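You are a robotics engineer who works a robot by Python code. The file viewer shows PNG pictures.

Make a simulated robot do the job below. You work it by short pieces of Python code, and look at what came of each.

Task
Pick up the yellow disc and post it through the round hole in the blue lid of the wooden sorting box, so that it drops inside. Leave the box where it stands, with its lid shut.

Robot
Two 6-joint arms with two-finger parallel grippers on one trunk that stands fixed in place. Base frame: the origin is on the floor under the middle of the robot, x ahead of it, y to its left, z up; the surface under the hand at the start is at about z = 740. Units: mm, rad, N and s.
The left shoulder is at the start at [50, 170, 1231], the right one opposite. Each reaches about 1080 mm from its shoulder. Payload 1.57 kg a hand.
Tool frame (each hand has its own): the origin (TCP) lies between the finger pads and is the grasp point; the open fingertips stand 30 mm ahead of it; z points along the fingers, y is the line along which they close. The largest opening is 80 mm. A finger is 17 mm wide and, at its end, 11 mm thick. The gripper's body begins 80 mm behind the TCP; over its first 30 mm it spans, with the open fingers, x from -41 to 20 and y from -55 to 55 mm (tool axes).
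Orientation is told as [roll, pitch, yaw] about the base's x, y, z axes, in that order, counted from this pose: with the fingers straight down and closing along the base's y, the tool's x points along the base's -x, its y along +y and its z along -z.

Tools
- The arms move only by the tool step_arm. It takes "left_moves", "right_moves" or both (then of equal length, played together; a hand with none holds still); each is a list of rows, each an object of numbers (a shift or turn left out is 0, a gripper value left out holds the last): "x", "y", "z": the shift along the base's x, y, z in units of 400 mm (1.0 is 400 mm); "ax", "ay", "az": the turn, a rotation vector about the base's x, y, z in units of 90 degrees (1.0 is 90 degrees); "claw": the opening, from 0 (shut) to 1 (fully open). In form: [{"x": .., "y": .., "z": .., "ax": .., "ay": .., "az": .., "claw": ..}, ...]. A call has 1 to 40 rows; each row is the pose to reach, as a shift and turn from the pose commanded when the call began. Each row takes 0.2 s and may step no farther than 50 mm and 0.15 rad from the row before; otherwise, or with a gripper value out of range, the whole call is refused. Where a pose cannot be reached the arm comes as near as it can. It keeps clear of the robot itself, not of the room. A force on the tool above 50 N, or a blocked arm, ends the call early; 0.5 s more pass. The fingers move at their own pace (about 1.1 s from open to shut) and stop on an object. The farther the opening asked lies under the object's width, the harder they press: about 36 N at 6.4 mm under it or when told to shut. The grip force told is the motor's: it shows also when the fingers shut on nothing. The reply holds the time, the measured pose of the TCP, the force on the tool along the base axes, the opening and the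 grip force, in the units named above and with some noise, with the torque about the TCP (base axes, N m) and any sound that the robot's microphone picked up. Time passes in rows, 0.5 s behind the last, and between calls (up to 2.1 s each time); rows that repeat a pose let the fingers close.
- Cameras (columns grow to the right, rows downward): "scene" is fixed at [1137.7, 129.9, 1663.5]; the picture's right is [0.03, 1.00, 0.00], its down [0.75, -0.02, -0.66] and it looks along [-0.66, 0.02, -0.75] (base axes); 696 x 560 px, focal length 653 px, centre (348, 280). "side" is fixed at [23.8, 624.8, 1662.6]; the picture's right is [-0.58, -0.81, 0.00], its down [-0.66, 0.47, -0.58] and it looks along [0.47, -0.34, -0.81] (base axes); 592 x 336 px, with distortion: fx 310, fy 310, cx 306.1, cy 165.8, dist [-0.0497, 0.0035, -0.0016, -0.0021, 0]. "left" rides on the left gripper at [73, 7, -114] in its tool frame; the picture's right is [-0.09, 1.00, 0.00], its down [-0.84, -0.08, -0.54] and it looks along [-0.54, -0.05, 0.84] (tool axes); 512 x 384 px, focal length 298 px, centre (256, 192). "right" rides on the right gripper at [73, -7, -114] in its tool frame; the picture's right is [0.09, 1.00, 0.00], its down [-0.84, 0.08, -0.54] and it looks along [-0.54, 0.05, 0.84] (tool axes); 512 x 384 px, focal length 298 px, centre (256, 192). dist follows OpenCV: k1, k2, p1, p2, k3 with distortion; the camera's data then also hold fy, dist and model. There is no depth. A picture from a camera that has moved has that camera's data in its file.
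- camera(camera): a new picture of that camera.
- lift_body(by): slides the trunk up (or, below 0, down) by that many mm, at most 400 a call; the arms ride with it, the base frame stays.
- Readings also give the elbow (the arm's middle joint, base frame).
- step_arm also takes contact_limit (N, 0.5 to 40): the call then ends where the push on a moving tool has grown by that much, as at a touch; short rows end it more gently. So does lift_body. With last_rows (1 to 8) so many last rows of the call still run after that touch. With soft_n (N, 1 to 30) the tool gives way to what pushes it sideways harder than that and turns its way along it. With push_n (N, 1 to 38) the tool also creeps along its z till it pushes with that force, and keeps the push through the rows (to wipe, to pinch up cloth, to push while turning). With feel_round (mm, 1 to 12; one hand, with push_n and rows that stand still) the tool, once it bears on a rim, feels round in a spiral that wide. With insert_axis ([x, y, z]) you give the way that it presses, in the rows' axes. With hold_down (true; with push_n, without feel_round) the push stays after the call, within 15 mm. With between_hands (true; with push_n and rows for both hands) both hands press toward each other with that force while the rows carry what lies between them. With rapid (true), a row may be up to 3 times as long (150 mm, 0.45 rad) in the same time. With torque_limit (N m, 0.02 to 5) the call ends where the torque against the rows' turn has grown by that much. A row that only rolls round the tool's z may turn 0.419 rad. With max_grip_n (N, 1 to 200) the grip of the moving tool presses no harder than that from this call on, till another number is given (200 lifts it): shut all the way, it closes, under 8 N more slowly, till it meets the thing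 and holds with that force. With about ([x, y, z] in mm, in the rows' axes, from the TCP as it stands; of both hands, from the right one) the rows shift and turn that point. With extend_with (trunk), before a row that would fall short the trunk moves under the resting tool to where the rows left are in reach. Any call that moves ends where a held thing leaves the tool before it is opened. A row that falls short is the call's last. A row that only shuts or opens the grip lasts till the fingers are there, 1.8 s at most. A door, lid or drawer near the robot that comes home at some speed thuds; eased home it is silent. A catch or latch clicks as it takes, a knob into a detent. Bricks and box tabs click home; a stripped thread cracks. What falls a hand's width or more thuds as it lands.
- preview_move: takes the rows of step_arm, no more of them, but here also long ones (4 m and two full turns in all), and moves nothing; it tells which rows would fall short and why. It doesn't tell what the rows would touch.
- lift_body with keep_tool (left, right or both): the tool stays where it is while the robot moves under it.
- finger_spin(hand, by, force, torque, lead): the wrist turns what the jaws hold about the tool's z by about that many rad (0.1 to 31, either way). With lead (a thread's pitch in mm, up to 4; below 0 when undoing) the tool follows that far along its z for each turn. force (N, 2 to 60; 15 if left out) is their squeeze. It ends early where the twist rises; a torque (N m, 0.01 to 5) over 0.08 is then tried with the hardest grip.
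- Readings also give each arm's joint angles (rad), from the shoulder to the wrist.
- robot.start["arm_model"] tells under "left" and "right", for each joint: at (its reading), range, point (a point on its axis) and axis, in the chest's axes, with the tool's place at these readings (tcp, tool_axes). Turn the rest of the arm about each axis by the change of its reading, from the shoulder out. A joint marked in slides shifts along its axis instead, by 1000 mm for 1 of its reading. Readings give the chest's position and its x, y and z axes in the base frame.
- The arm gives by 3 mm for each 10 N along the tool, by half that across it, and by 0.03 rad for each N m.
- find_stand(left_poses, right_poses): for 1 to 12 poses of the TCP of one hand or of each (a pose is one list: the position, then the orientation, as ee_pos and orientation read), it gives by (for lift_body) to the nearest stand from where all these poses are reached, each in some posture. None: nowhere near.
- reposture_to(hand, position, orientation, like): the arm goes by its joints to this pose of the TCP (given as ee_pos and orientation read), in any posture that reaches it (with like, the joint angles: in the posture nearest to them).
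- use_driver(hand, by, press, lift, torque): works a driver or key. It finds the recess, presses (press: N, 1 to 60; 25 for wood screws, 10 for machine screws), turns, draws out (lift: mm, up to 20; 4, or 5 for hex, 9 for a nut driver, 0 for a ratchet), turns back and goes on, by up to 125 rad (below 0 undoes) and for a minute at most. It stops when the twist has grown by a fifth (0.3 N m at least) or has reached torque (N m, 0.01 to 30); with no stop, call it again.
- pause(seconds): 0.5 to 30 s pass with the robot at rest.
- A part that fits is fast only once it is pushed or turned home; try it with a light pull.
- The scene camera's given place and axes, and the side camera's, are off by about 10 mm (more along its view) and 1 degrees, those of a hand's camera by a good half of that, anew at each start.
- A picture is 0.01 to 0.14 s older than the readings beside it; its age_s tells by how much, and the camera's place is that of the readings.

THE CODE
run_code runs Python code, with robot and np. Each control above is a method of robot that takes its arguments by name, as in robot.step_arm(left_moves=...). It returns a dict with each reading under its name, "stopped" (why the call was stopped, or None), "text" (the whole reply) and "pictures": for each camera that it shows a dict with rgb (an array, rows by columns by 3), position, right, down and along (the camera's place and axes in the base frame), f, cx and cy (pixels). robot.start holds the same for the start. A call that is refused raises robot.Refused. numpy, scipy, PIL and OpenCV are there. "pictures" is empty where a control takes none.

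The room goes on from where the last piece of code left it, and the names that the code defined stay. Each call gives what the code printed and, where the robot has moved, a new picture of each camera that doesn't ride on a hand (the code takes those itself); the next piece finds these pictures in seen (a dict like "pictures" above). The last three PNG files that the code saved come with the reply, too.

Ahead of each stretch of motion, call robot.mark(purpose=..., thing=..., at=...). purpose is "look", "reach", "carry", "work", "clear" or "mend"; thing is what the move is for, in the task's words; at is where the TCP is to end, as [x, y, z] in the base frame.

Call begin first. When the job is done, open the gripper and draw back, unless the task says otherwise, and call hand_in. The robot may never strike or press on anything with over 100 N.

Request:
begin()

```text
The code runs in /workdir/runs/start0.
t: 0.0
left_ee_pos: [205.5, 636.7, 1010.3]
left_orientation: [0.0, 0.0, -0.001]
left_ft_force: [-0.1, -0.8, 0.6]
left_moment: [-0.01, 0.01, 0.02]
left_width: 80.0
left_grip_force: 0.0
left_joint angles: [1.25, 0.0, 0.056, 0.037, 0.0, -1.571, -1.25]
left_elbow: [173.1, 543.0, 1232.0]
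right_ee_pos: [793.0, -168.1, 1010.7]
right_orientation: [0.0, 0.0, 0.0]
right_ft_force: [0.1, 0.3, -0.9]
right_moment: [0.0, 0.0, 0.0]
right_width: 80.3
right_grip_force: 0.1
right_joint angles: [0.0, 0.0, 0.148, 0.194, 0.0, -1.571, 0.0]
right_elbow: [694.9, -171.0, 1232.1]
trunk travel left (down, up): [-736.0, 234.0]
chest position: [0.0, -0.0, 1231.3]
chest axes: [[1.0, 0.0, -0.0002], [0.0, 1.0, -0.0006], [0.0002, 0.0006, 1.0]]
at 0 s; pictures: scene, side
```

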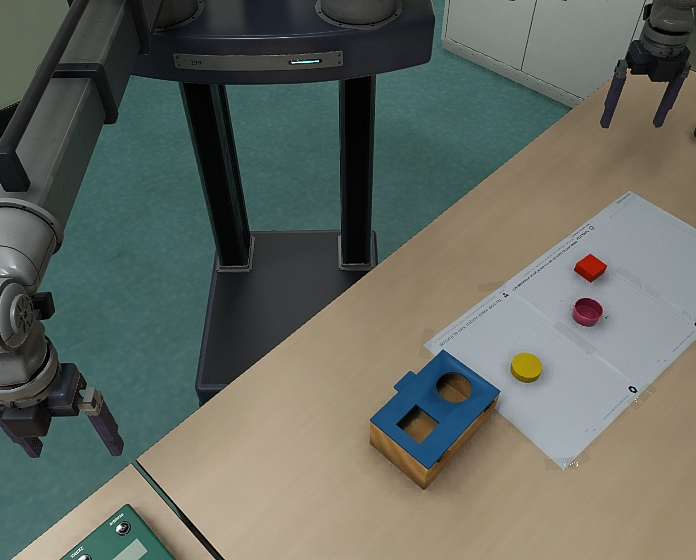

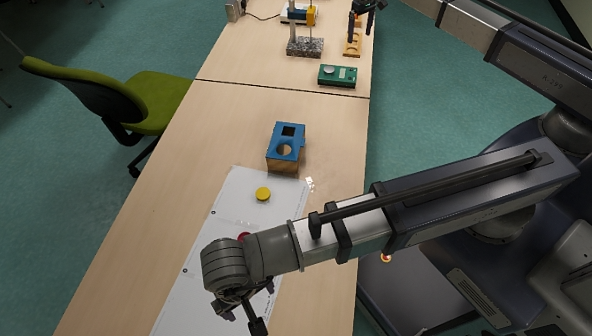

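```python
from PIL import Image
import cv2
print(robot.start.keys())
P=robot.start['pictures']
for k,v in P.items():
    print(k,{a:b for a,b in v.items() if a!='rgb'})
def crop(p,box,s,name):
    im=Image.fromarray(p['rgb']).crop(box); im=im.resize((im.width*s,im.height*s),Image.BICUBIC); im.save(name)
crop(P['scene'],(350,320,570,500),5,'a.png')
crop(P['side'],(235,110,335,215),9,'b.png')
r=robot.camera(camera='left')
L0=r['pictures']['left']
print({a:b for a,b in L0.items() if a!='rgb'})
Image.fromarray(L0['rgb']).save('c.png')
print(robot.start['arm_model'])
```

```text
dict_keys(['stopped', 'text', 't', 'left_ee_pos', 'left_orientation', 'left_ft_force', 'left_moment', 'left_width', 'left_grip_force', 'left_joint angles', 'left_elbow', 'right_ee_pos', 'right_orientation', 'right_ft_force', 'right_moment', 'right_width', 'right_grip_force', 'right_joint angles', 'right_elbow', 'trunk travel left (down, up)', 'chest position', 'chest axes', 'pictures', 'arm_model'])
scene {'position': array([1137.7,  129.9, 1663.5]), 'right': array([0.0268, 0.9996, 0.    ]), 'down': array([ 0.7509, -0.0201, -0.6601]), 'along': array([-0.6599,  0.0177, -0.7512]), 'f': 653.0, 'cx': 348.0, 'cy': 280.0, 'age_s': 0.082}
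right {'position': array([ 720. , -176.1, 1124.1]), 'right': array([-9.040e-02,  9.959e-01, -8.000e-04]), 'down': array([0.8367, 0.0764, 0.5422]), 'along': array([ 0.54  ,  0.0484, -0.8402]), 'f': 298.2, 'cx': 256.0, 'cy': 192.0, 'age_s': 0.078}
left {'position': array([ 132.4,  644.7, 1123.3]), 'right': array([ 9.100e-02,  9.959e-01, -7.000e-04]), 'down': array([ 0.837 , -0.0762,  0.542 ]), 'along': array([ 0.5397, -0.05  , -0.8404]), 'f': 298.2, 'cx': 256.0, 'cy': 192.0, 'age_s': 0.086}
side {'position': array([  23.8,  624.8, 1662.6]), 'right': array([-0.5815, -0.8135,  0.    ]), 'down': array([-0.6609,  0.4724, -0.5831]), 'along': array([ 0.4744, -0.3391, -0.8124]), 'f': 310.0, 'cx': 306.1, 'cy': 165.8, 'fy': 310.0, 'dist': array([-0.0497,  0.0035, -0.0016, -0.0021,  0.    ]), 'model': 'radial', 'age_s': 0.071}
{'position': array([ 132.4,  644.7, 1123.3]), 'right': array([ 9.100e-02,  9.959e-01, -7.000e-04]), 'down': array([ 0.837 , -0.0762,  0.542 ]), 'along': array([ 0.5397, -0.05  , -0.8404]), 'f': 298.2, 'cx': 256.0, 'cy': 192.0, 'age_s': 0.086}
{'left': {'at': [1.25, 0.0, 0.05515, 0.03613, 0.0, -1.57097, -1.24983], 'range': [[-1.8675, 1.8675], [0.0, 0.0], [0.0, 0.24435], [0.0, 0.24435], [-2.86234, 2.86234], [-2.00713, 2.00713], [-3.00197, 3.00197]], 'point': [[49.8, 169.3, -109.2], [49.8, 169.2, 0.8], [155.5, 487.3, 1.0], [173.2, 540.6, 1.1], [173.2, 540.6, 1.1], [204.7, 635.5, 1.1], [204.8, 635.6, -63.9]], 'axis': [[-0.0002, -0.0006, 1.0], [0.0, 0.0, 0.0], [0.3154, 0.949, 0.0007], [0.3154, 0.949, 0.0007], [-0.3154, -0.949, -0.0007], [0.949, -0.3154, -0.0001], [-0.0001, -0.0006, 1.0]], 'slides': [False, False, True, True, False, False, False], 'tcp': [204.8, 635.7, -218.9], 'tool_axes': [[-1.0, 0.0, -0.0001], [0.0, 1.0, 0.0006], [0.0001, 0.0006, -1.0]]}, 'right':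 {'at': [0.0, 0.0, 0.14818, 0.19426, 0.0, -1.5708, 0.0], 'range': [[-1.8675, 1.8675], [0.0, 0.0], [0.0, 0.24435], [0.0, 0.24435], [-2.86234, 2.86234], [-2.00713, 2.00713], [-3.00197, 3.00197]], 'point': [[49.8, -170.7, -109.4], [49.8, -170.8, 0.6], [478.0, -170.8, 0.7], [692.3, -170.8, 0.7], [692.3, -170.8, 0.7], [792.3, -170.8, 0.7], [792.3, -170.8, -64.3]], 'axis': [[0.0002, 0.0006, -1.0], [0.0, 0.0, 0.0], [1.0, 0.0, 0.0002], [1.0, 0.0, 0.0002], [1.0, 0.0, 0.0002], [0.0, -1.0, -0.0006], [0.0002, 0.0006, -1.0]], 'slides': [False, False, True, True, False, False, False], 'tcp': [792.4, -170.7, -219.3], 'tool_axes': [[-1.0, 0.0001, -0.0002], [0.0001, 1.0, 0.0006], [0.0002, 0.0006, -1.0]]}}
at 0 s; pictures: a.png, b.png, c.png
```

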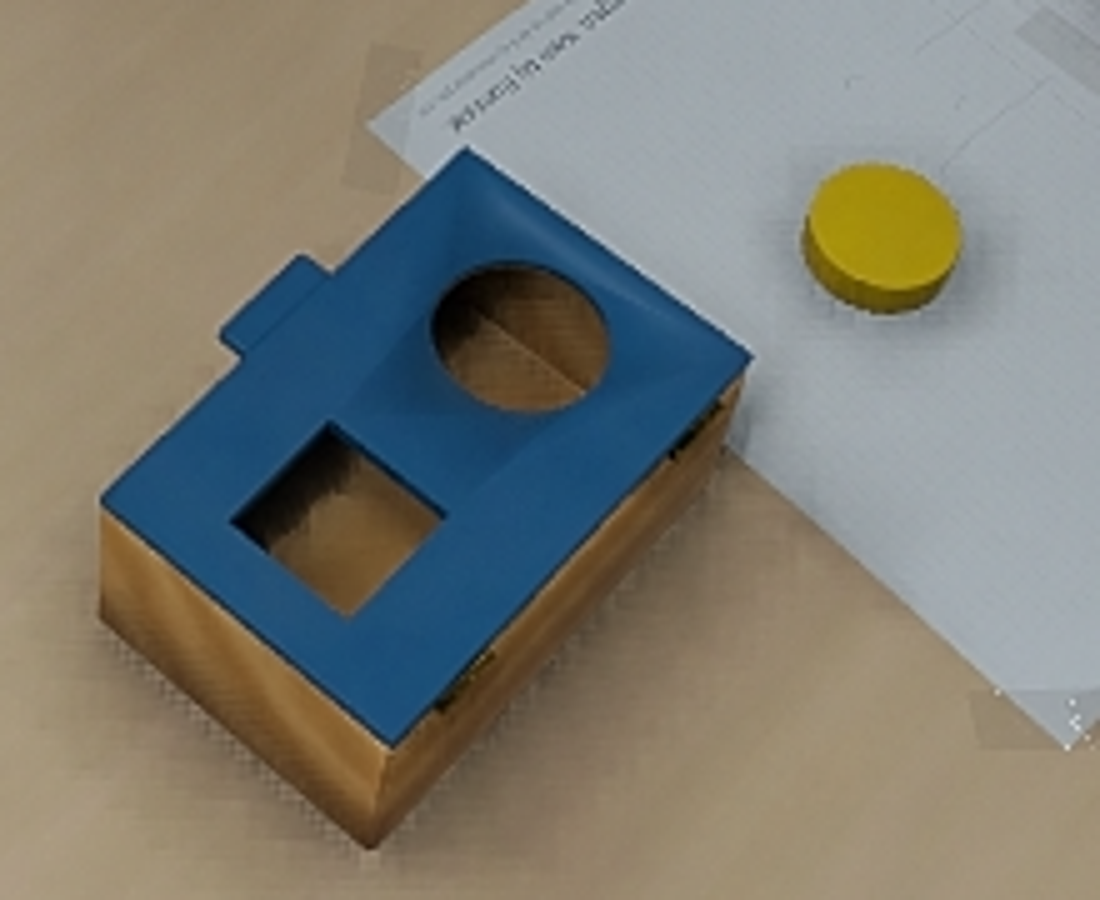

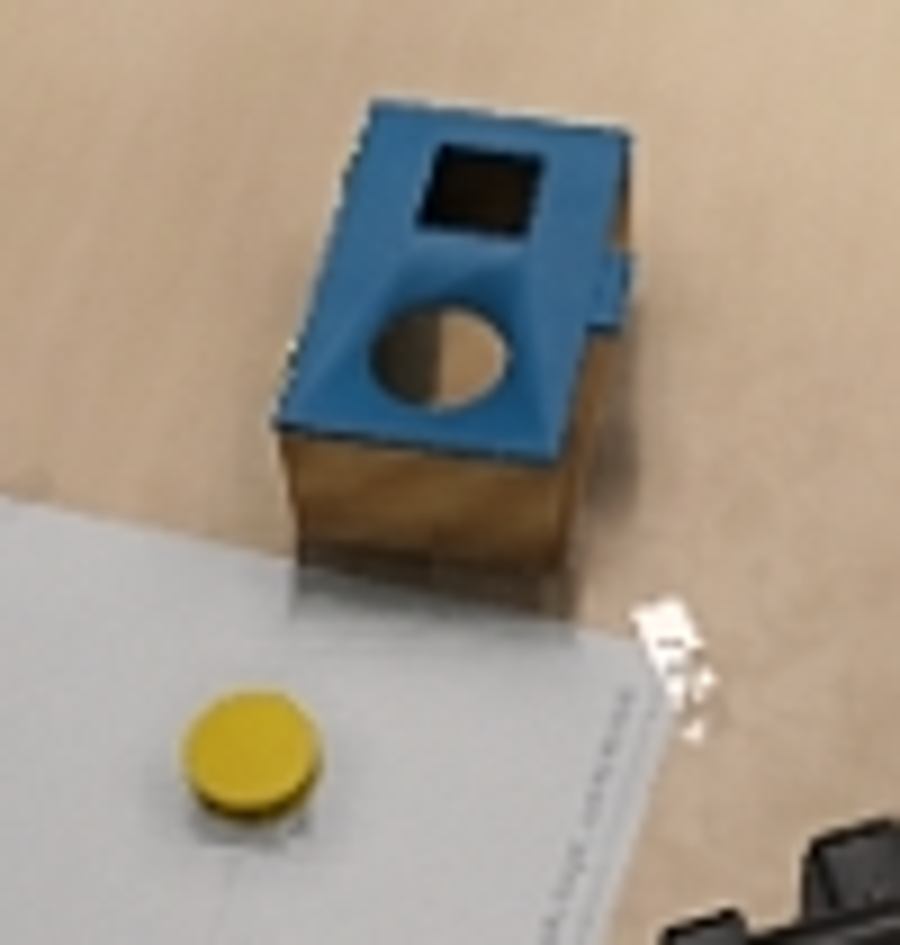

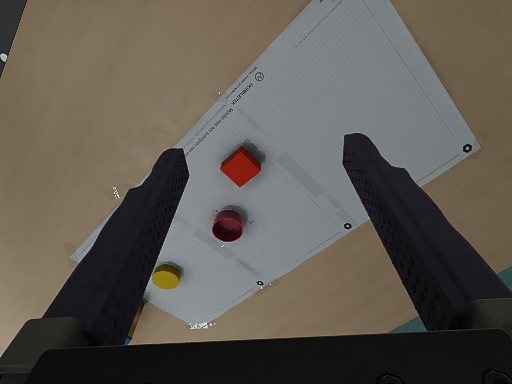

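```python
def ray(p,u,v):
    if 'dist' in p:
        K=np.array([[p['f'],0,p['cx']],[0,p['fy'],p['cy']],[0,0,1]])
        x,y=cv2.undistortPoints(np.array([[[u,v]]],float),K,np.array(p['dist']))[0,0]
    else: x,y=(u-p['cx'])/p['f'],(v-p['cy'])/p['f']
    d=np.array(p['along'])+x*np.array(p['right'])+y*np.array(p['down'])
    return np.array(p['position']),d/np.linalg.norm(d)
def onz(p,u,v,z):
    o,d=ray(p,u,v); return o+d*(z-o[2])/d[2]
def tri(*rs):
    A=np.zeros((3,3));b=np.zeros(3)
    for o,d in rs:
        M=np.eye(3)-np.outer(d,d);A+=M;b+=M@o
    X=np.linalg.solve(A,b)
    return X.round(1),[round(float(np.linalg.norm(np.cross(X-o,d))),1) for o,d in rs]
def proj(p,X):
    d=np.array(X,float)-p['position']; z=d@p['along']; x=d@p['right']/z; y=d@p['down']/z
    if 'dist' in p:
        k1,k2,p1,p2,k3=p['dist']; r2=x*x+y*y; g=1+k1*r2+k2*r2*r2
        x,y=x*g+2*p1*x*y+p2*(r2+2*x*x), y*g+p1*(r2+2*y*y)+2*p2*x*y
    return np.stack([p['cx']+p['f']*x,p['cy']+p['f']*y],-1)
S=P['scene'];D=P['side']
sa=lambda x,y:(350+x/5-.5,320+y/5-.5)
sb=lambda x,y:(235+x/9-.5,110+y/9-.5)
pts={'disc':((884,226),(252,748)),'hole':((521,336),(441,358)),'c1':((467,148),(560,460)),'c2':((752,356),(277,427)),'c3':((394,745),(374,100)),'c4':((101,500),(630,131))}
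for k,(a,b) in pts.items():
    print(k,tri(ray(S,*sa(*a)),ray(D,*sb(*b))))
print(tri(ray(S,*sa(884,226)),ray(L0,166,277)),tri(ray(D,*sb(252,748)),ray(L0,166,277)))
print('paper corner',tri(ray(S,*sa(367,125)),ray(D,*sb(677,645))),tri(ray(S,*sa(367,125)),ray(L0,70,257)))
for z in (755,760):
    print(onz(S,*sa(808,226),z),onz(S,*sa(961,226),z))
for z in (810,820):
    print(onz(S,*sa(431,336),z),onz(S,*sa(611,336),z))
print(onz(S,*sa(372,850),740),onz(S,*sa(100,615),740))
crop(L0,(120,240,220,320),10,'c.png')
```

```text
disc (array([542.4, 436.3, 767.5]), [2.2, 2.2])
hole (array([616.5, 299.9, 824.8]), [2.3, 2.3])
c1 (array([548.7, 291.5, 826.5]), [2.7, 2.7])
c2 (array([625. , 368. , 824.2]), [2.0, 2.0])
c3 (array([745.7, 248.1, 826.1]), [1.9, 1.9])
c4 (array([669.3, 172.3, 826.7]), [1.5, 1.5])
(array([535.3, 443.7, 754.8]), [1.1, 1.1]) (array([567.3, 426.8, 724.9]), [2.0, 2.0])
paper corner (array([491.4, 274.8, 757.7]), [0.3, 0.3]) (array([482.5, 279.1, 742.6]), [2.8, 2.8])
[534.28387854 417.34189559 755.        ] [535.64731667 468.19610279 755.        ]
[537.60482582 415.75993689 760.        ] [538.96076016 466.33426403 760.        ]
[607.549827   277.60294785 810.        ] [609.0177527  332.35438523 810.        ]
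[613.76131116 275.87239193 820.        ] [615.21203796 329.98233619 820.        ]
[738.87309001 252.11327167 740.        ] [661.40182031 175.91010083 740.        ]
at 0 s; pictures: c.png
```

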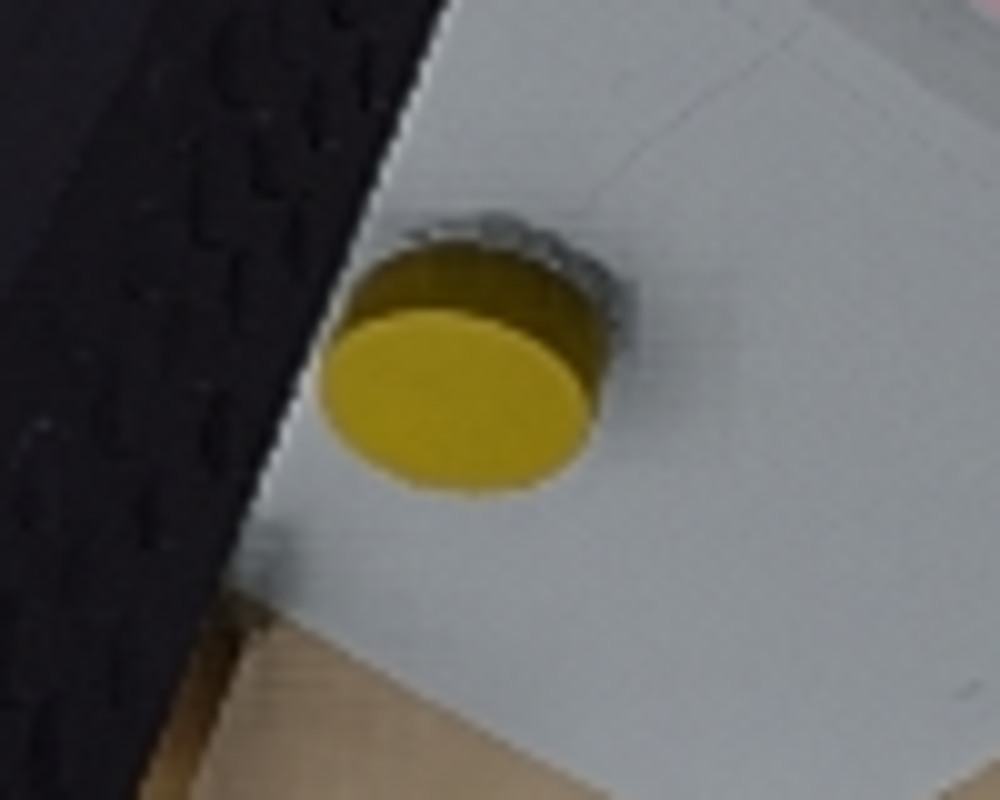

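```python
R0=P['right']
Image.fromarray(R0['rgb']).resize((1024,768),Image.BICUBIC).save('a.png')
crop(D,(270,0,400,110),8,'b.png')
print('edge',onz(S,135,460,740),onz(S,580,105,740),onz(S,12,558,740))
print('green',onz(S,128,505,770),onz(D,357,68,770),onz(D,320,64,770))
print('under right',proj(R0,[793,-168,740]),proj(D,[793,-168,740]),proj(S,[793,-168,740]))
print(robot.preview_move(left_moves=[dict(x=(536-205.5)/400,y=(443-636.7)/400,z=0)])['text'])
print(robot.preview_move(left_moves=[dict(x=(536-205.5)/400,y=(443-636.7)/400,z=-0.05)])['text'])
print(robot.preview_move(left_moves=[dict(x=(536-205.5)/400,y=(443-636.7)/400,z=-230/400)])['text'])
print(robot.find_stand(left_poses=[[536,443,778,0,0,0]]))
print(robot.find_stand(left_poses=[[536,443,778,0,0,0],[536,443,850,0,0,0]]))
```

```text
edge [ 680.82202372 -180.74845887  740.        ] [-231.74146691  738.11019631  740.        ] [ 820.9763558  -322.08753304  740.        ]
green [ 763.19250105 -167.73437576  770.        ] [ 860.00555523 -262.21703849  770.        ] [ 982.39288037 -140.50357649  770.        ]
under right [257.45991244  71.44675124] [350.16966785  88.76130664] [129.11456546 534.34420791]
every row is in reach
left hand would fall short: row 1 (row 1: the arm can't take that pose from this posture; short by 324.0 mm and 0.0 rad; no clear posture reaches the last pose from here; with extend_with the robot looks for a place from which the rows are in reach)
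left hand would fall short: row 1 (row 1: the arm can't take that pose from this posture; short by 445.0 mm and 0.0 rad; no clear posture reaches the last pose from here; with extend_with the robot looks for a place from which the rows are in reach)
{'stopped': None, 'text': 'by: None', 'by': None, 'pictures': {}}
{'stopped': None, 'text': 'by: None', 'by': None, 'pictures': {}}
at 0 s; pictures: scene, side, a.png, b.png
```

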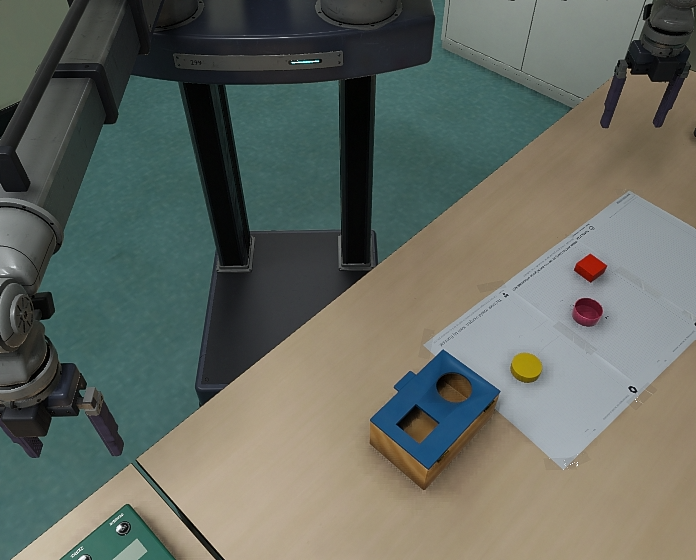

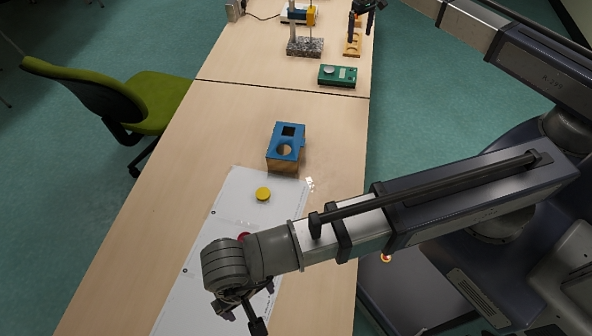

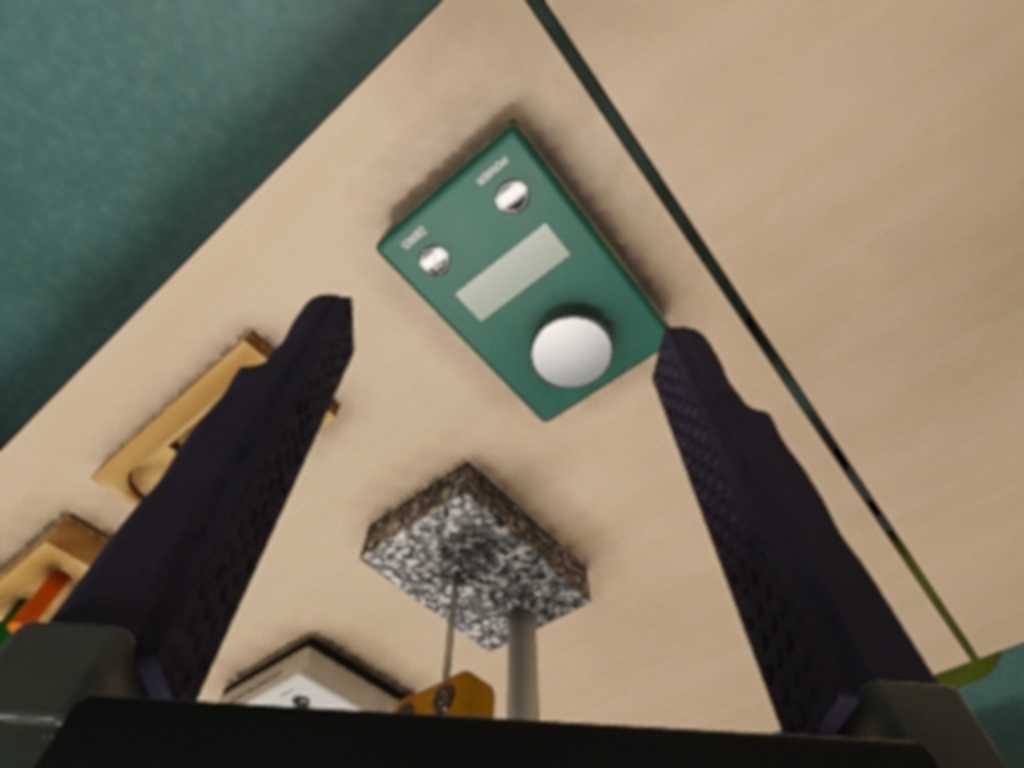

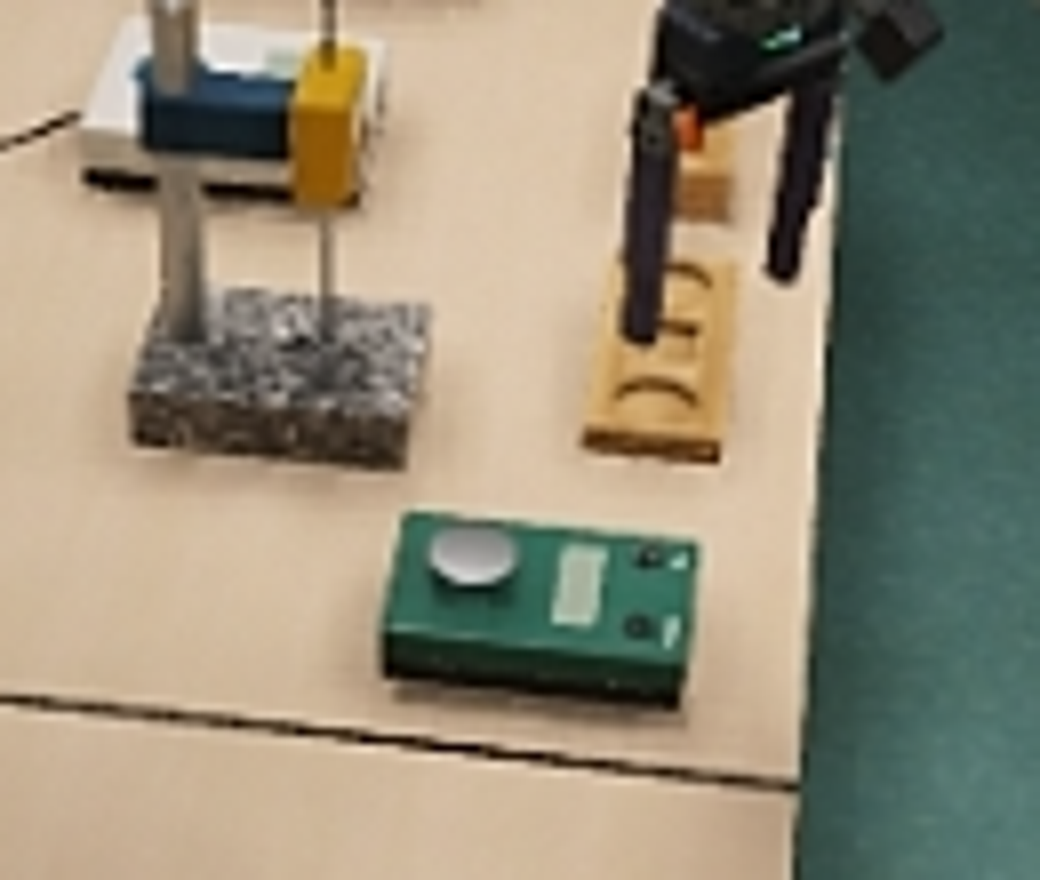

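```python
from scipy.spatial.transform import Rotation as Rot
def snap(cam,n=4):
    rs=[robot.camera(camera=cam) for _ in range(n)]
    ps=[r['pictures'][cam] for r in rs]
    p=dict(ps[0]); p['rgb']=np.mean([q['rgb'].astype(float) for q in ps],0).round().astype(np.uint8)
    for k in ('position','right','down','along'): p[k]=np.mean([q[k] for q in ps],0)
    p['raw']=[{k:v for k,v in r.items() if k not in('pictures',)} for r in rs]
    return p
L0=snap('left'); S0=snap('scene',6); D0=snap('side',6)
print(L0['raw'][0])
def ease(n): 
    t=np.arange(1,n+1)/n; return (1-np.cos(np.pi*t))/2
def rows(d,yaw=0,n=10,claw=None):
    out=[]
    for s in ease(n):
        r=dict(x=float(d[0]*s/400),y=float(d[1]*s/400),az=float(yaw*s/90))
        if claw is not None: r['claw']=claw
        out.append(r)
    return out
lm=rows((536-205.5,443-636.7),-40,14); rm=rows((-265,0),0,14)
pv=robot.preview_move(left_moves=lm,right_moves=rm)['text']; print(pv)
if 'every row' in pv:
    robot.mark(purpose='reach',thing='yellow disc',at=[536,443,777])
    r=robot.step_arm(left_moves=lm,right_moves=rm); print(r['text'])
    L1=snap('left')
    Image.fromarray(L1['rgb']).resize((1280,960),Image.BICUBIC).save('a.png')
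```

```text
{'stopped': None, 'text': 'taken', 'taken': ''}
every row is in reach
t: 2.6
left_ee_pos: [339.1, 554.9, 1009.1]
left_orientation: [0.001, -0.001, -0.289]
left_ft_force: [-0.1, -0.4, 0.4]
left_moment: [0.0, 0.03, 0.02]
left_width: 80.0
left_grip_force: 0.0
left_joint angles: [0.927, 0.0, 0.049, 0.031, 0.002, -1.569, -1.216]
left_elbow: [279.8, 473.5, 1234.5]
left hand out of reach, approached as far as the arm can: row 7 (row 7: the arm can't take that pose from this posture; short by 32.0 mm and 0.052 rad)
right_ee_pos: [661.8, -168.1, 1010.5]
right_orientation: [-0.002, 0.0, 0.0]
right_ft_force: [-1.0, 0.4, 0.0]
right_moment: [-0.01, -0.01, -0.02]
right_width: 80.3
right_grip_force: 0.0
right_joint angles: [0.0, 0.0, 0.084, 0.127, 0.0, -1.571, 0.002]
right_elbow: [560.0, -172.5, 1234.0]
left joints allow a turn about the tool's z of: [1.745, -4.189]
right joints allow a turn about the tool's z of: [2.967, -2.967]
trunk travel left (down, up): [-736.0, 234.0]
chest position: [0.0, -0.2, 1231.3]
chest axes: [[1.0, 0.0, -0.0001], [0.0, 1.0, -0.0005], [0.0001, 0.0005, 1.0]]
at 3 s; pictures: scene, side, a.png
```

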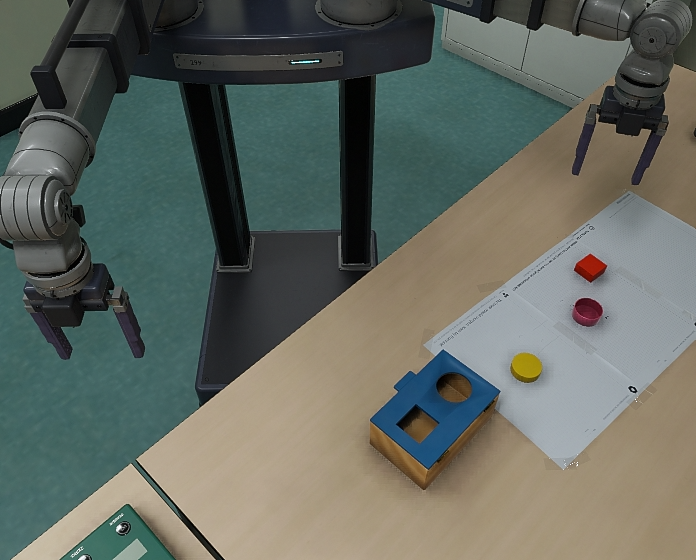

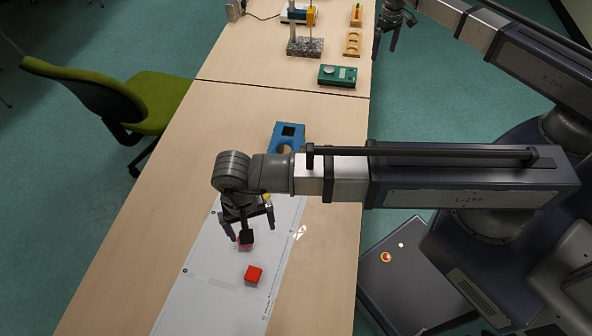

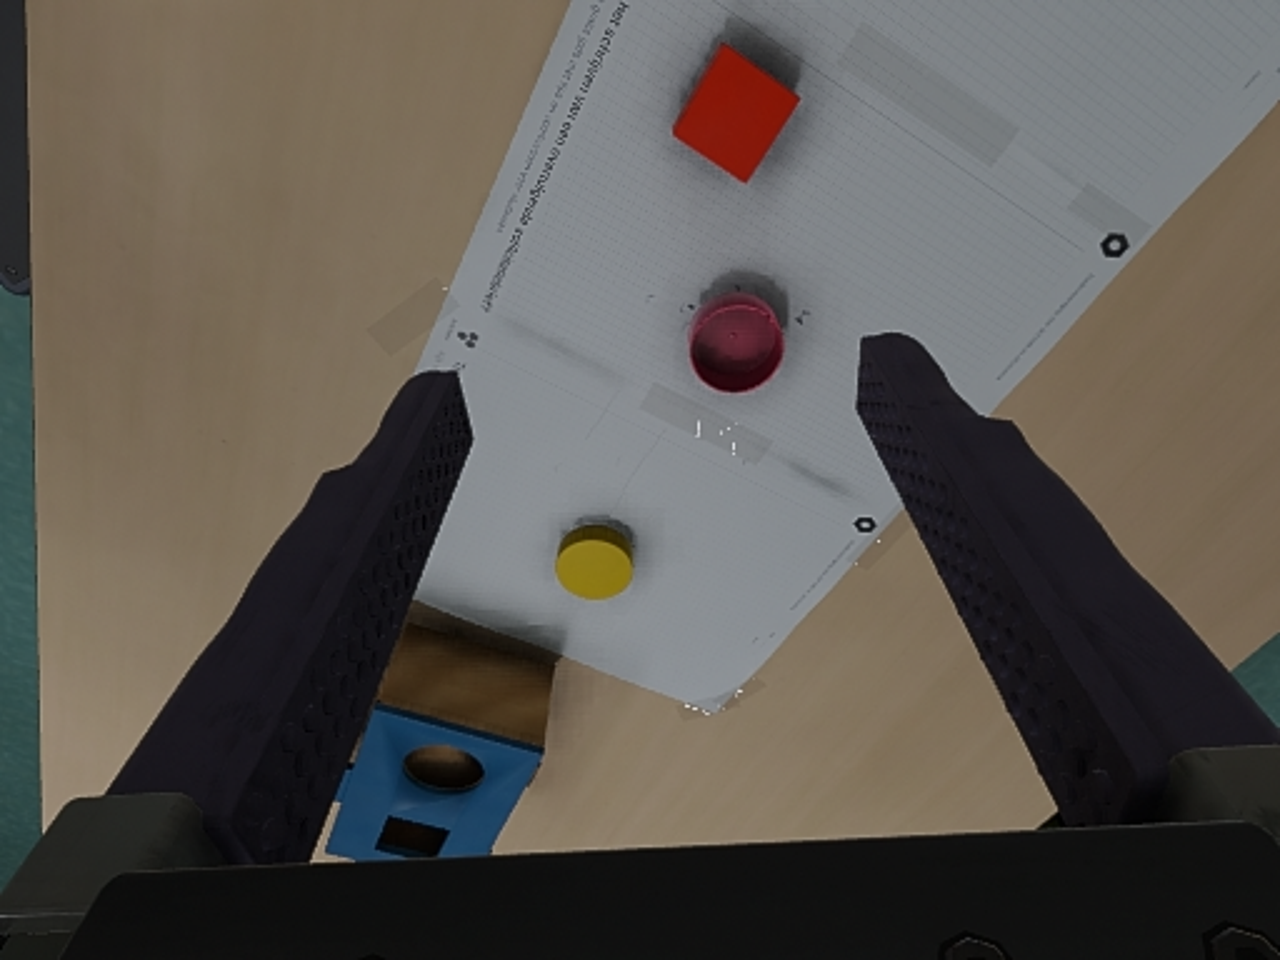

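```python
r1=r
for n in (8,10,14):
    lm=rows((536-339.1,443-554.9),-40+16.6,n); rm=rows((-134,0),0,n)
    print(n,robot.preview_move(left_moves=lm,right_moves=rm)['text'])
for dz in (-10,-5,-3,-2,-1,-.5,.5,1,2,3,5,10):
    print(dz,robot.preview_move(left_moves=[dict(x=20/400,y=-10/400,z=dz/400)])['text'][:200])
print({k:v for k,v in L1.items() if k not in('rgb','raw')})
print(tri(ray(L0,165.3,279.7),ray(L1,595/2.5-.5,570/2.5-.5)), onz(L1,595/2.5-.5,570/2.5-.5,755))
```

```text
8 left hand would fall short: row 5, 6, 7, 8 (row 5: the arm can't take that pose from this posture; short by 31.0 mm and 0.052 rad; no clear posture reaches the last pose from here; with extend_with the robot looks for a place from which the rows are in reach)
10 left hand would fall short: row 5, 6, 7, 9 (row 5: the arm can't take that pose from this posture; short by 22.0 mm and 0.035 rad; no clear posture reaches the last pose from here; with extend_with the robot looks for a place from which the rows are in reach)
14 left hand would fall short: row 5, 6, 7, 9 (row 5: the arm can't take that pose from this posture; short by 10.0 mm and 0.017 rad; no clear posture reaches the last pose from here; with extend_with the robot looks for a place from which the rows are in reach)
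-10 left hand would fall short: row 1 (row 1: the arm can't take that pose from this posture; short by 21.0 mm and 0.0 rad; no clear posture reaches the last pose from here; with extend_with the robot loo
-5 left hand would fall short: row 1 (row 1: the arm can't take that pose from this posture; short by 12.0 mm and 0.0 rad; no clear posture reaches the last pose from here; with extend_with the robot loo
-3 every row is in reach
-2 every row is in reach
-1 every row is in reach
-0.5 every row is in reach
0.5 every row is in reach
1 every row is in reach
2 left hand would fall short: row 1 (row 1: the arm can't take that pose from this posture; short by 12.0 mm and 0.0 rad; another posture of the arm reaches the last pose; with extend_with the robot loo
3 left hand would fall short: row 1 (row 1: the arm can't take that pose from this posture; short by 12.0 mm and 0.0 rad; another posture of the arm reaches the last pose; with extend_with the robot loo
5 left hand would fall short: row 1 (row 1: the arm can't take that pose from this posture; short by 22.0 mm and 0.0 rad; no clear posture reaches the last pose from here; with extend_with the robot loo
10 left hand would fall short: row 1 (row 1: the arm can't take that pose from this posture; short by 25.0 mm and 0.0 rad; no clear posture reaches the last pose from here; it does with the tool turned b
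{'position': array([ 270.5,  584.2, 1122.9]), 'right': array([3.728e-01, 9.280e-01, 4.000e-04]), 'down': array([ 0.7793, -0.3133,  0.5427]), 'along': array([ 0.5038, -0.2019, -0.8399]), 'f': 298.2, 'cx': 256.0, 'cy': 192.0, 'age_s': 0.092}
(array([541.2, 443.2, 756.5]), [0.8, 0.8]) [542.60868944 443.37826562 755.        ]
at 3 s; pictures: scene, side
```

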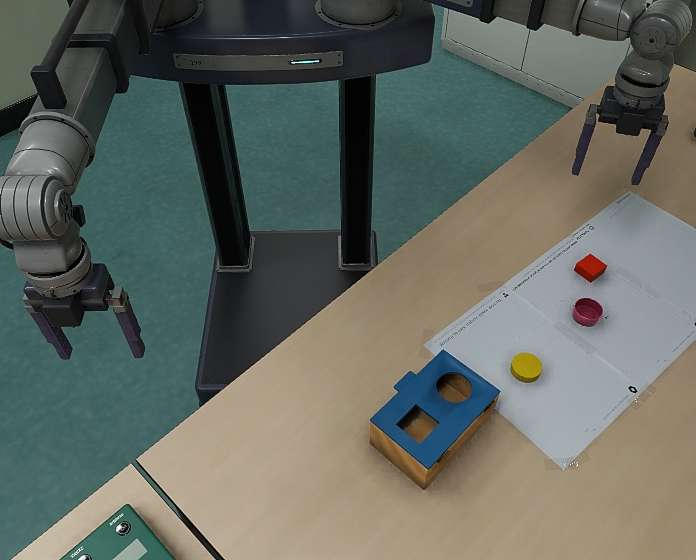

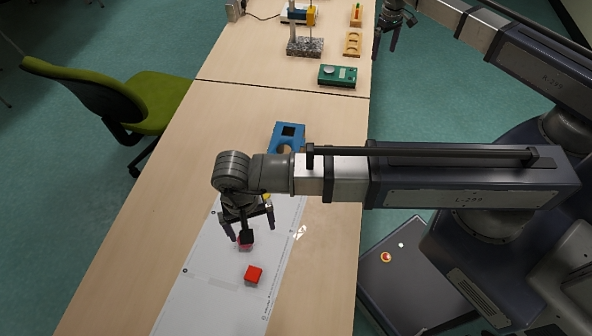

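```python
def rows(d,yaw=0,n=10,claw=None,dz=0):
    out=[]
    for i,s in enumerate(ease(n)):
        r=dict(x=float(d[0]*s/400),y=float(d[1]*s/400),z=float(dz*min(1,(i+1)/2)/400),az=float(yaw*s/90))
        if claw is not None: r['claw']=claw
        out.append(r)
    return out
for dz in (-4,-3,-2.5,-2,-1.5,-1,-.5,0,.5,1):
    lm=rows((538-339.1,443-554.9),-40+16.6,10,dz=dz); rm=rows((-134,0),0,10)
    print(dz,robot.preview_move(left_moves=lm,right_moves=rm)['text'][:110])
for dz in (-3,-2,-1,0,1,2,3):
    print('R',dz,robot.preview_move(right_moves=rows((-134,0),0,10,dz=dz))['text'][:110])
```

```text
-4 left hand would fall short: row 2, 3, 4, 5, 6, 7, 8, 9, 10 (row 2: the arm can't take that pose from this post
-3 left hand would fall short: row 2, 3, 4, 5, 6, 7, 8, 9, 10 (row 2: the arm can't take that pose from this post
-2.5 left hand would fall short: row 2, 3, 4, 5, 6, 7, 8, 9, 10 (row 2: the arm can't take that pose from this post
-2 left hand would fall short: row 3, 4, 5, 6, 7, 8, 9, 10 (row 3: the arm can't take that pose from this posture
-1.5 left hand would fall short: row 3, 4, 5, 6, 7, 8, 9, 10 (row 3: the arm can't take that pose from this posture
-1 left hand would fall short: row 4, 5, 6, 7, 8, 9, 10 (row 4: the arm can't take that pose from this posture; s
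-0.5 left hand would fall short: row 5, 6, 7, 8, 9, 10 (row 5: the arm can't take that pose from this posture; shor
0 left hand would fall short: row 5, 6, 7, 9 (row 5: the arm can't take that pose from this posture; short by 22
0.5 left hand would fall short: row 5, 6, 7 (row 5: the arm can't take that pose from this posture; short by 11.0 
1 every row is in reach
R -3 right hand would fall short: row 2, 3, 4, 5, 6, 7, 8, 9, 10 (row 2: the arm can't take that pose from this pos
R -2 right hand would fall short: row 5, 6, 7, 9 (row 5: the arm can't take that pose from this posture; short by 2
R -1 every row is in reach
R 0 every row is in reach
R 1 every row is in reach
R 2 every row is in reach
R 3 right hand would fall short: row 2, 4, 10 (row 2: the arm can't take that pose from this posture; short by 9.0
at 3 s; pictures: scene, side
```

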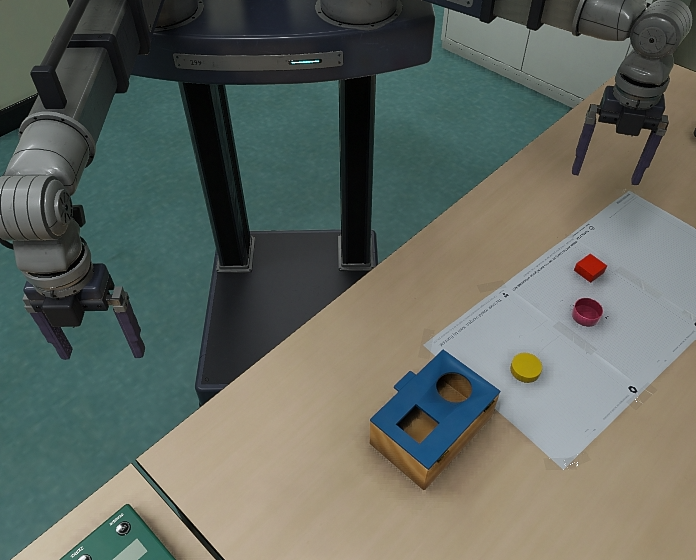

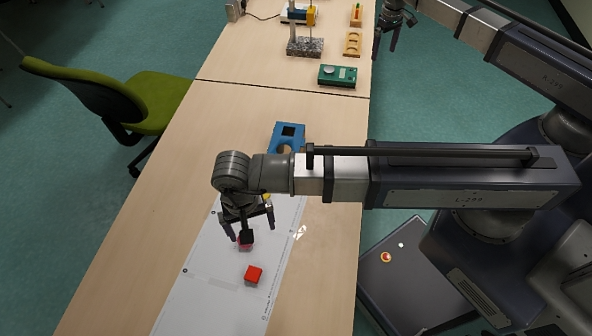

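```python
def rows(d,yaw=0,n=10,claw=None,z0=0,z1=0):
    out=[]
    for i,s in enumerate(ease(n)):
        r=dict(x=float(d[0]*s/400),y=float(d[1]*s/400),z=float((z0+(z1-z0)*s)/400),az=float(yaw*s/90))
        if claw is not None: r['claw']=claw
        out.append(r)
    return out
ok=lambda **k:'every row' in robot.preview_move(**k)['text']
for z0 in (-3,-2,-1,0,1):
    print(z0,[z1 for z1 in range(-1,9) if ok(left_moves=rows((538-339.1,443-554.9),-23.4,10,z0=z0,z1=z1))])
```

```text
-3 []
-2 [4, 5]
-1 [3, 4, 5]
0 [2, 3, 4, 5]
1 [1, 2, 3, 4, 5]
at 3 s; pictures: scene, side
```

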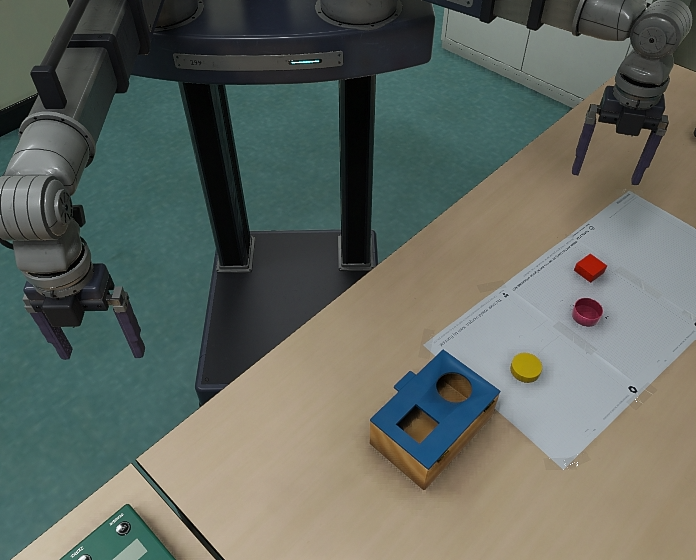

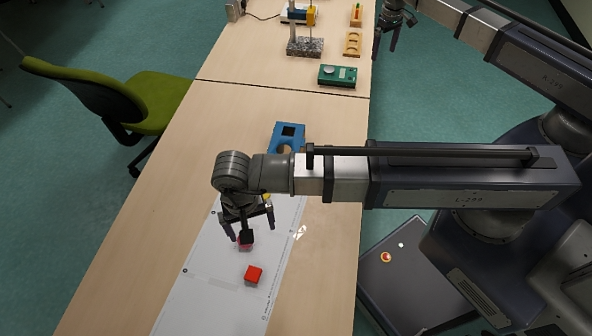

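```python
S1=snap('scene',4); D1=snap('side',4)
lm=rows((538-339.1,443-554.9),-23.4,10,z0=0.3,z1=3.3); rm=rows((-134,0),0,10,z0=0.3,z1=0.5)
if ok(left_moves=lm,right_moves=rm):
    robot.mark(purpose='reach',thing='yellow disc',at=[538,443,777])
    r2=robot.step_arm(left_moves=lm,right_moves=rm); print(r2['text'])
    L2=snap('left')
    Image.fromarray(L2['rgb']).resize((1280,960),Image.BICUBIC).save('a.png')
```

```text
t: 5.2
left_ee_pos: [540.6, 445.0, 1009.5]
left_orientation: [0.001, 0.004, -0.702]
left_ft_force: [-0.3, 0.0, -0.3]
left_moment: [0.03, 0.01, 0.0]
left_width: 80.0
left_grip_force: 0.1
left_joint angles: [0.51, 0.0, 0.089, 0.072, -0.003, -1.569, -1.21]
left_elbow: [453.8, 395.0, 1231.8]
right_ee_pos: [526.7, -169.0, 1010.4]
right_orientation: [-0.002, 0.0, 0.0]
right_ft_force: [0.6, -0.4, -0.8]
right_moment: [-0.01, 0.01, 0.0]
right_width: 80.3
right_grip_force: 0.1
right_joint angles: [-0.002, 0.0, 0.017, 0.059, 0.0, -1.571, 0.002]
right_elbow: [427.2, -170.6, 1231.5]
left joints allow a turn about the tool's z of: [1.745, -4.189]
right joints allow a turn about the tool's z of: [2.967, -2.967]
trunk travel left (down, up): [-736.0, 234.0]
chest position: [0.1, -0.3, 1231.3]
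chest axes: [[1.0, 0.0, -0.0002], [0.0, 1.0, -0.0004], [0.0002, 0.0004, 1.0]]
at 5 s; pictures: scene, side, a.png
```

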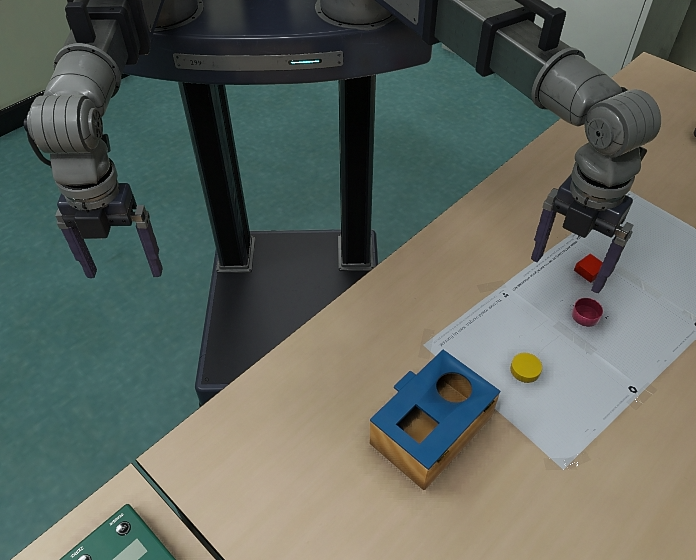

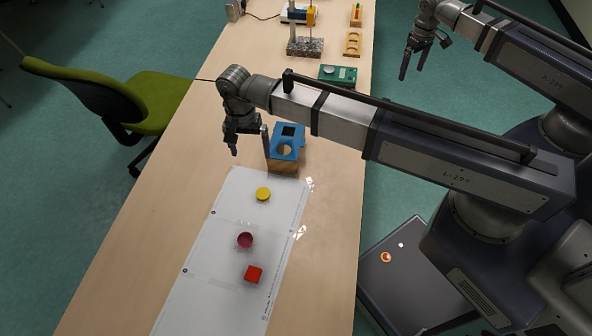

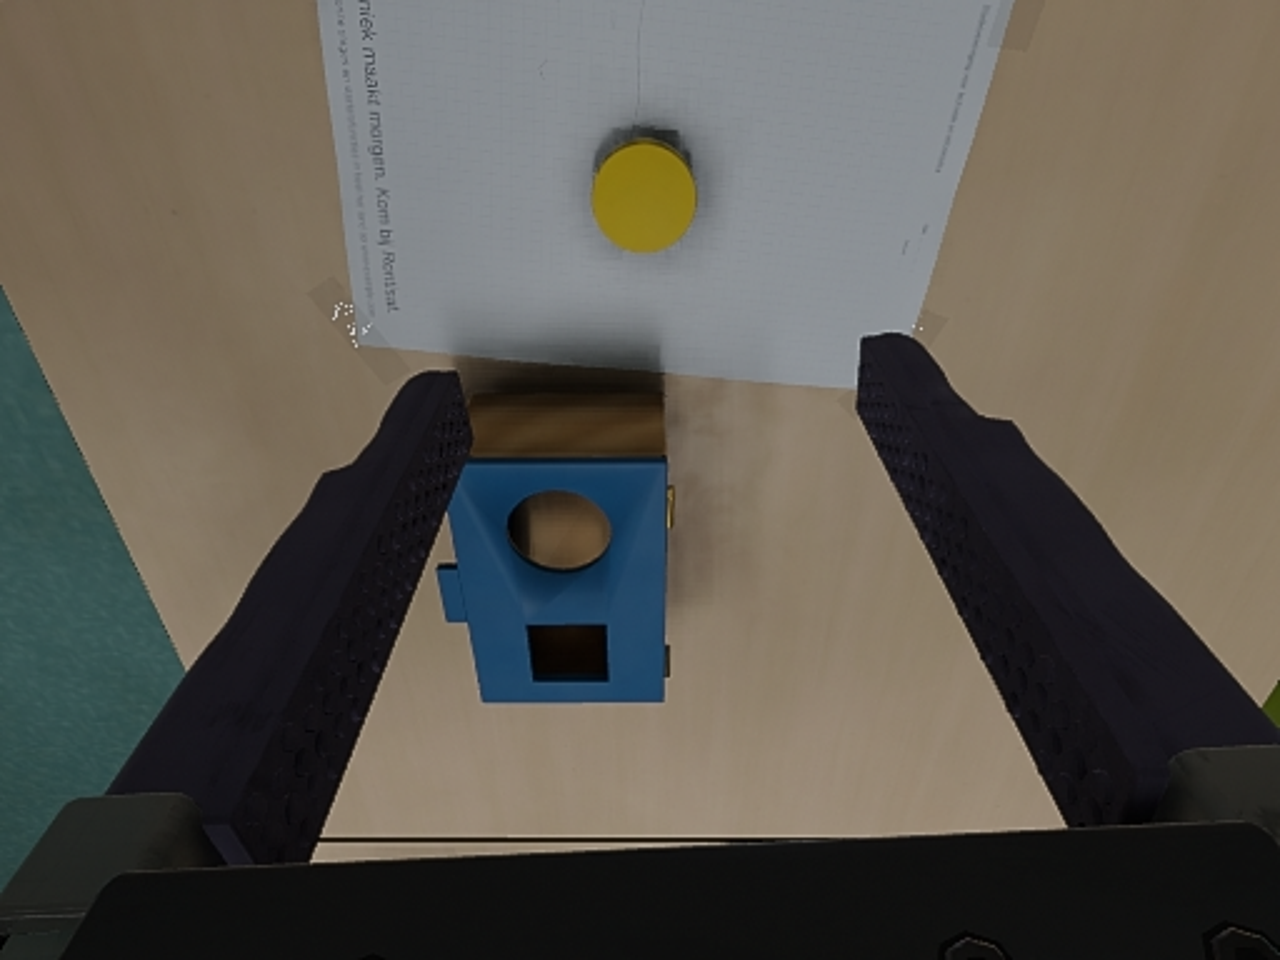

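```python
S2=snap('scene',4); D2=snap('side',4)
h=lambda x,y:(x/2.5-.5,y/2.5-.5)
print('disc',tri(ray(L0,165.3,279.7),ray(L1,*h(595,570)),ray(L2,*h(644,198))))
print('hole',tri(ray(L1,*h(444,768)),ray(L2,*h(560,531))))
print('c2',tri(ray(L1,*h(543,754)),ray(L2,*h(666,461))))
print('chest corner',tri(ray(S,430,60),ray(D,419,243)))
for z in (950,1000,1050): print(z,onz(S,430,60,z),onz(D,419,243,z),onz(S,260,84,z))
print('table edge', onz(L2,*h(0,285),740),onz(L2,*h(185,668),740),onz(L1,*h(30,300),740))
def Rtool(o): return Rot.from_euler('xyz',o).as_matrix()@np.diag([-1,1,-1.])
R=Rtool(r2['left_orientation']);T=np.array(r2['left_ee_pos'])
for y in (-40,40):
    for x in (-8.5,0,8.5): print(x,y,proj(L2,T+R@[x,y,30]).round(1))
crop(L2,(140,120,400,220),5,'a.png')
crop(S2,(510,150,660,310),6,'b.png')
```

```text
disc (array([543.8, 442.8, 754. ]), [1.6, 0.4, 1.6])
hole (array([622.9, 301.1, 807.3]), [0.7, 0.7])
c2 (array([629.8, 372. , 811.5]), [0.9, 0.9])
chest corner (array([  84.3,  299.6, 1053.9]), [4.5, 4.5])
950 [-89.47691456 332.2835821  950.        ] [ 92.82099318 238.55324301 950.        ] [ -9.04271433 -13.266837   950.        ]
1000 [  -3.47993386  318.10113066 1000.        ] [  87.97809441  265.65447491 1000.        ] [  71.3176721    -3.23412242 1000.        ]
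1050 [  82.51704684  303.91867922 1050.        ] [  83.13519565  292.7557068  1050.        ] [ 151.67805853    6.79859215 1050.        ]
table edge [337.80773355 175.0744864  740.        ] [539.03761983 -24.1174917  740.        ] [273.91333699 234.99790467 740.        ]
-8.5 -40 [185.9 182.6]
0 -40 [182.6 169.3]
8.5 -40 [179.  155.4]
-8.5 40 [328.8 171.3]
0 40 [329.5 157.5]
8.5 40 [330.2 142.8]
at 5 s; pictures: a.png, b.png
```

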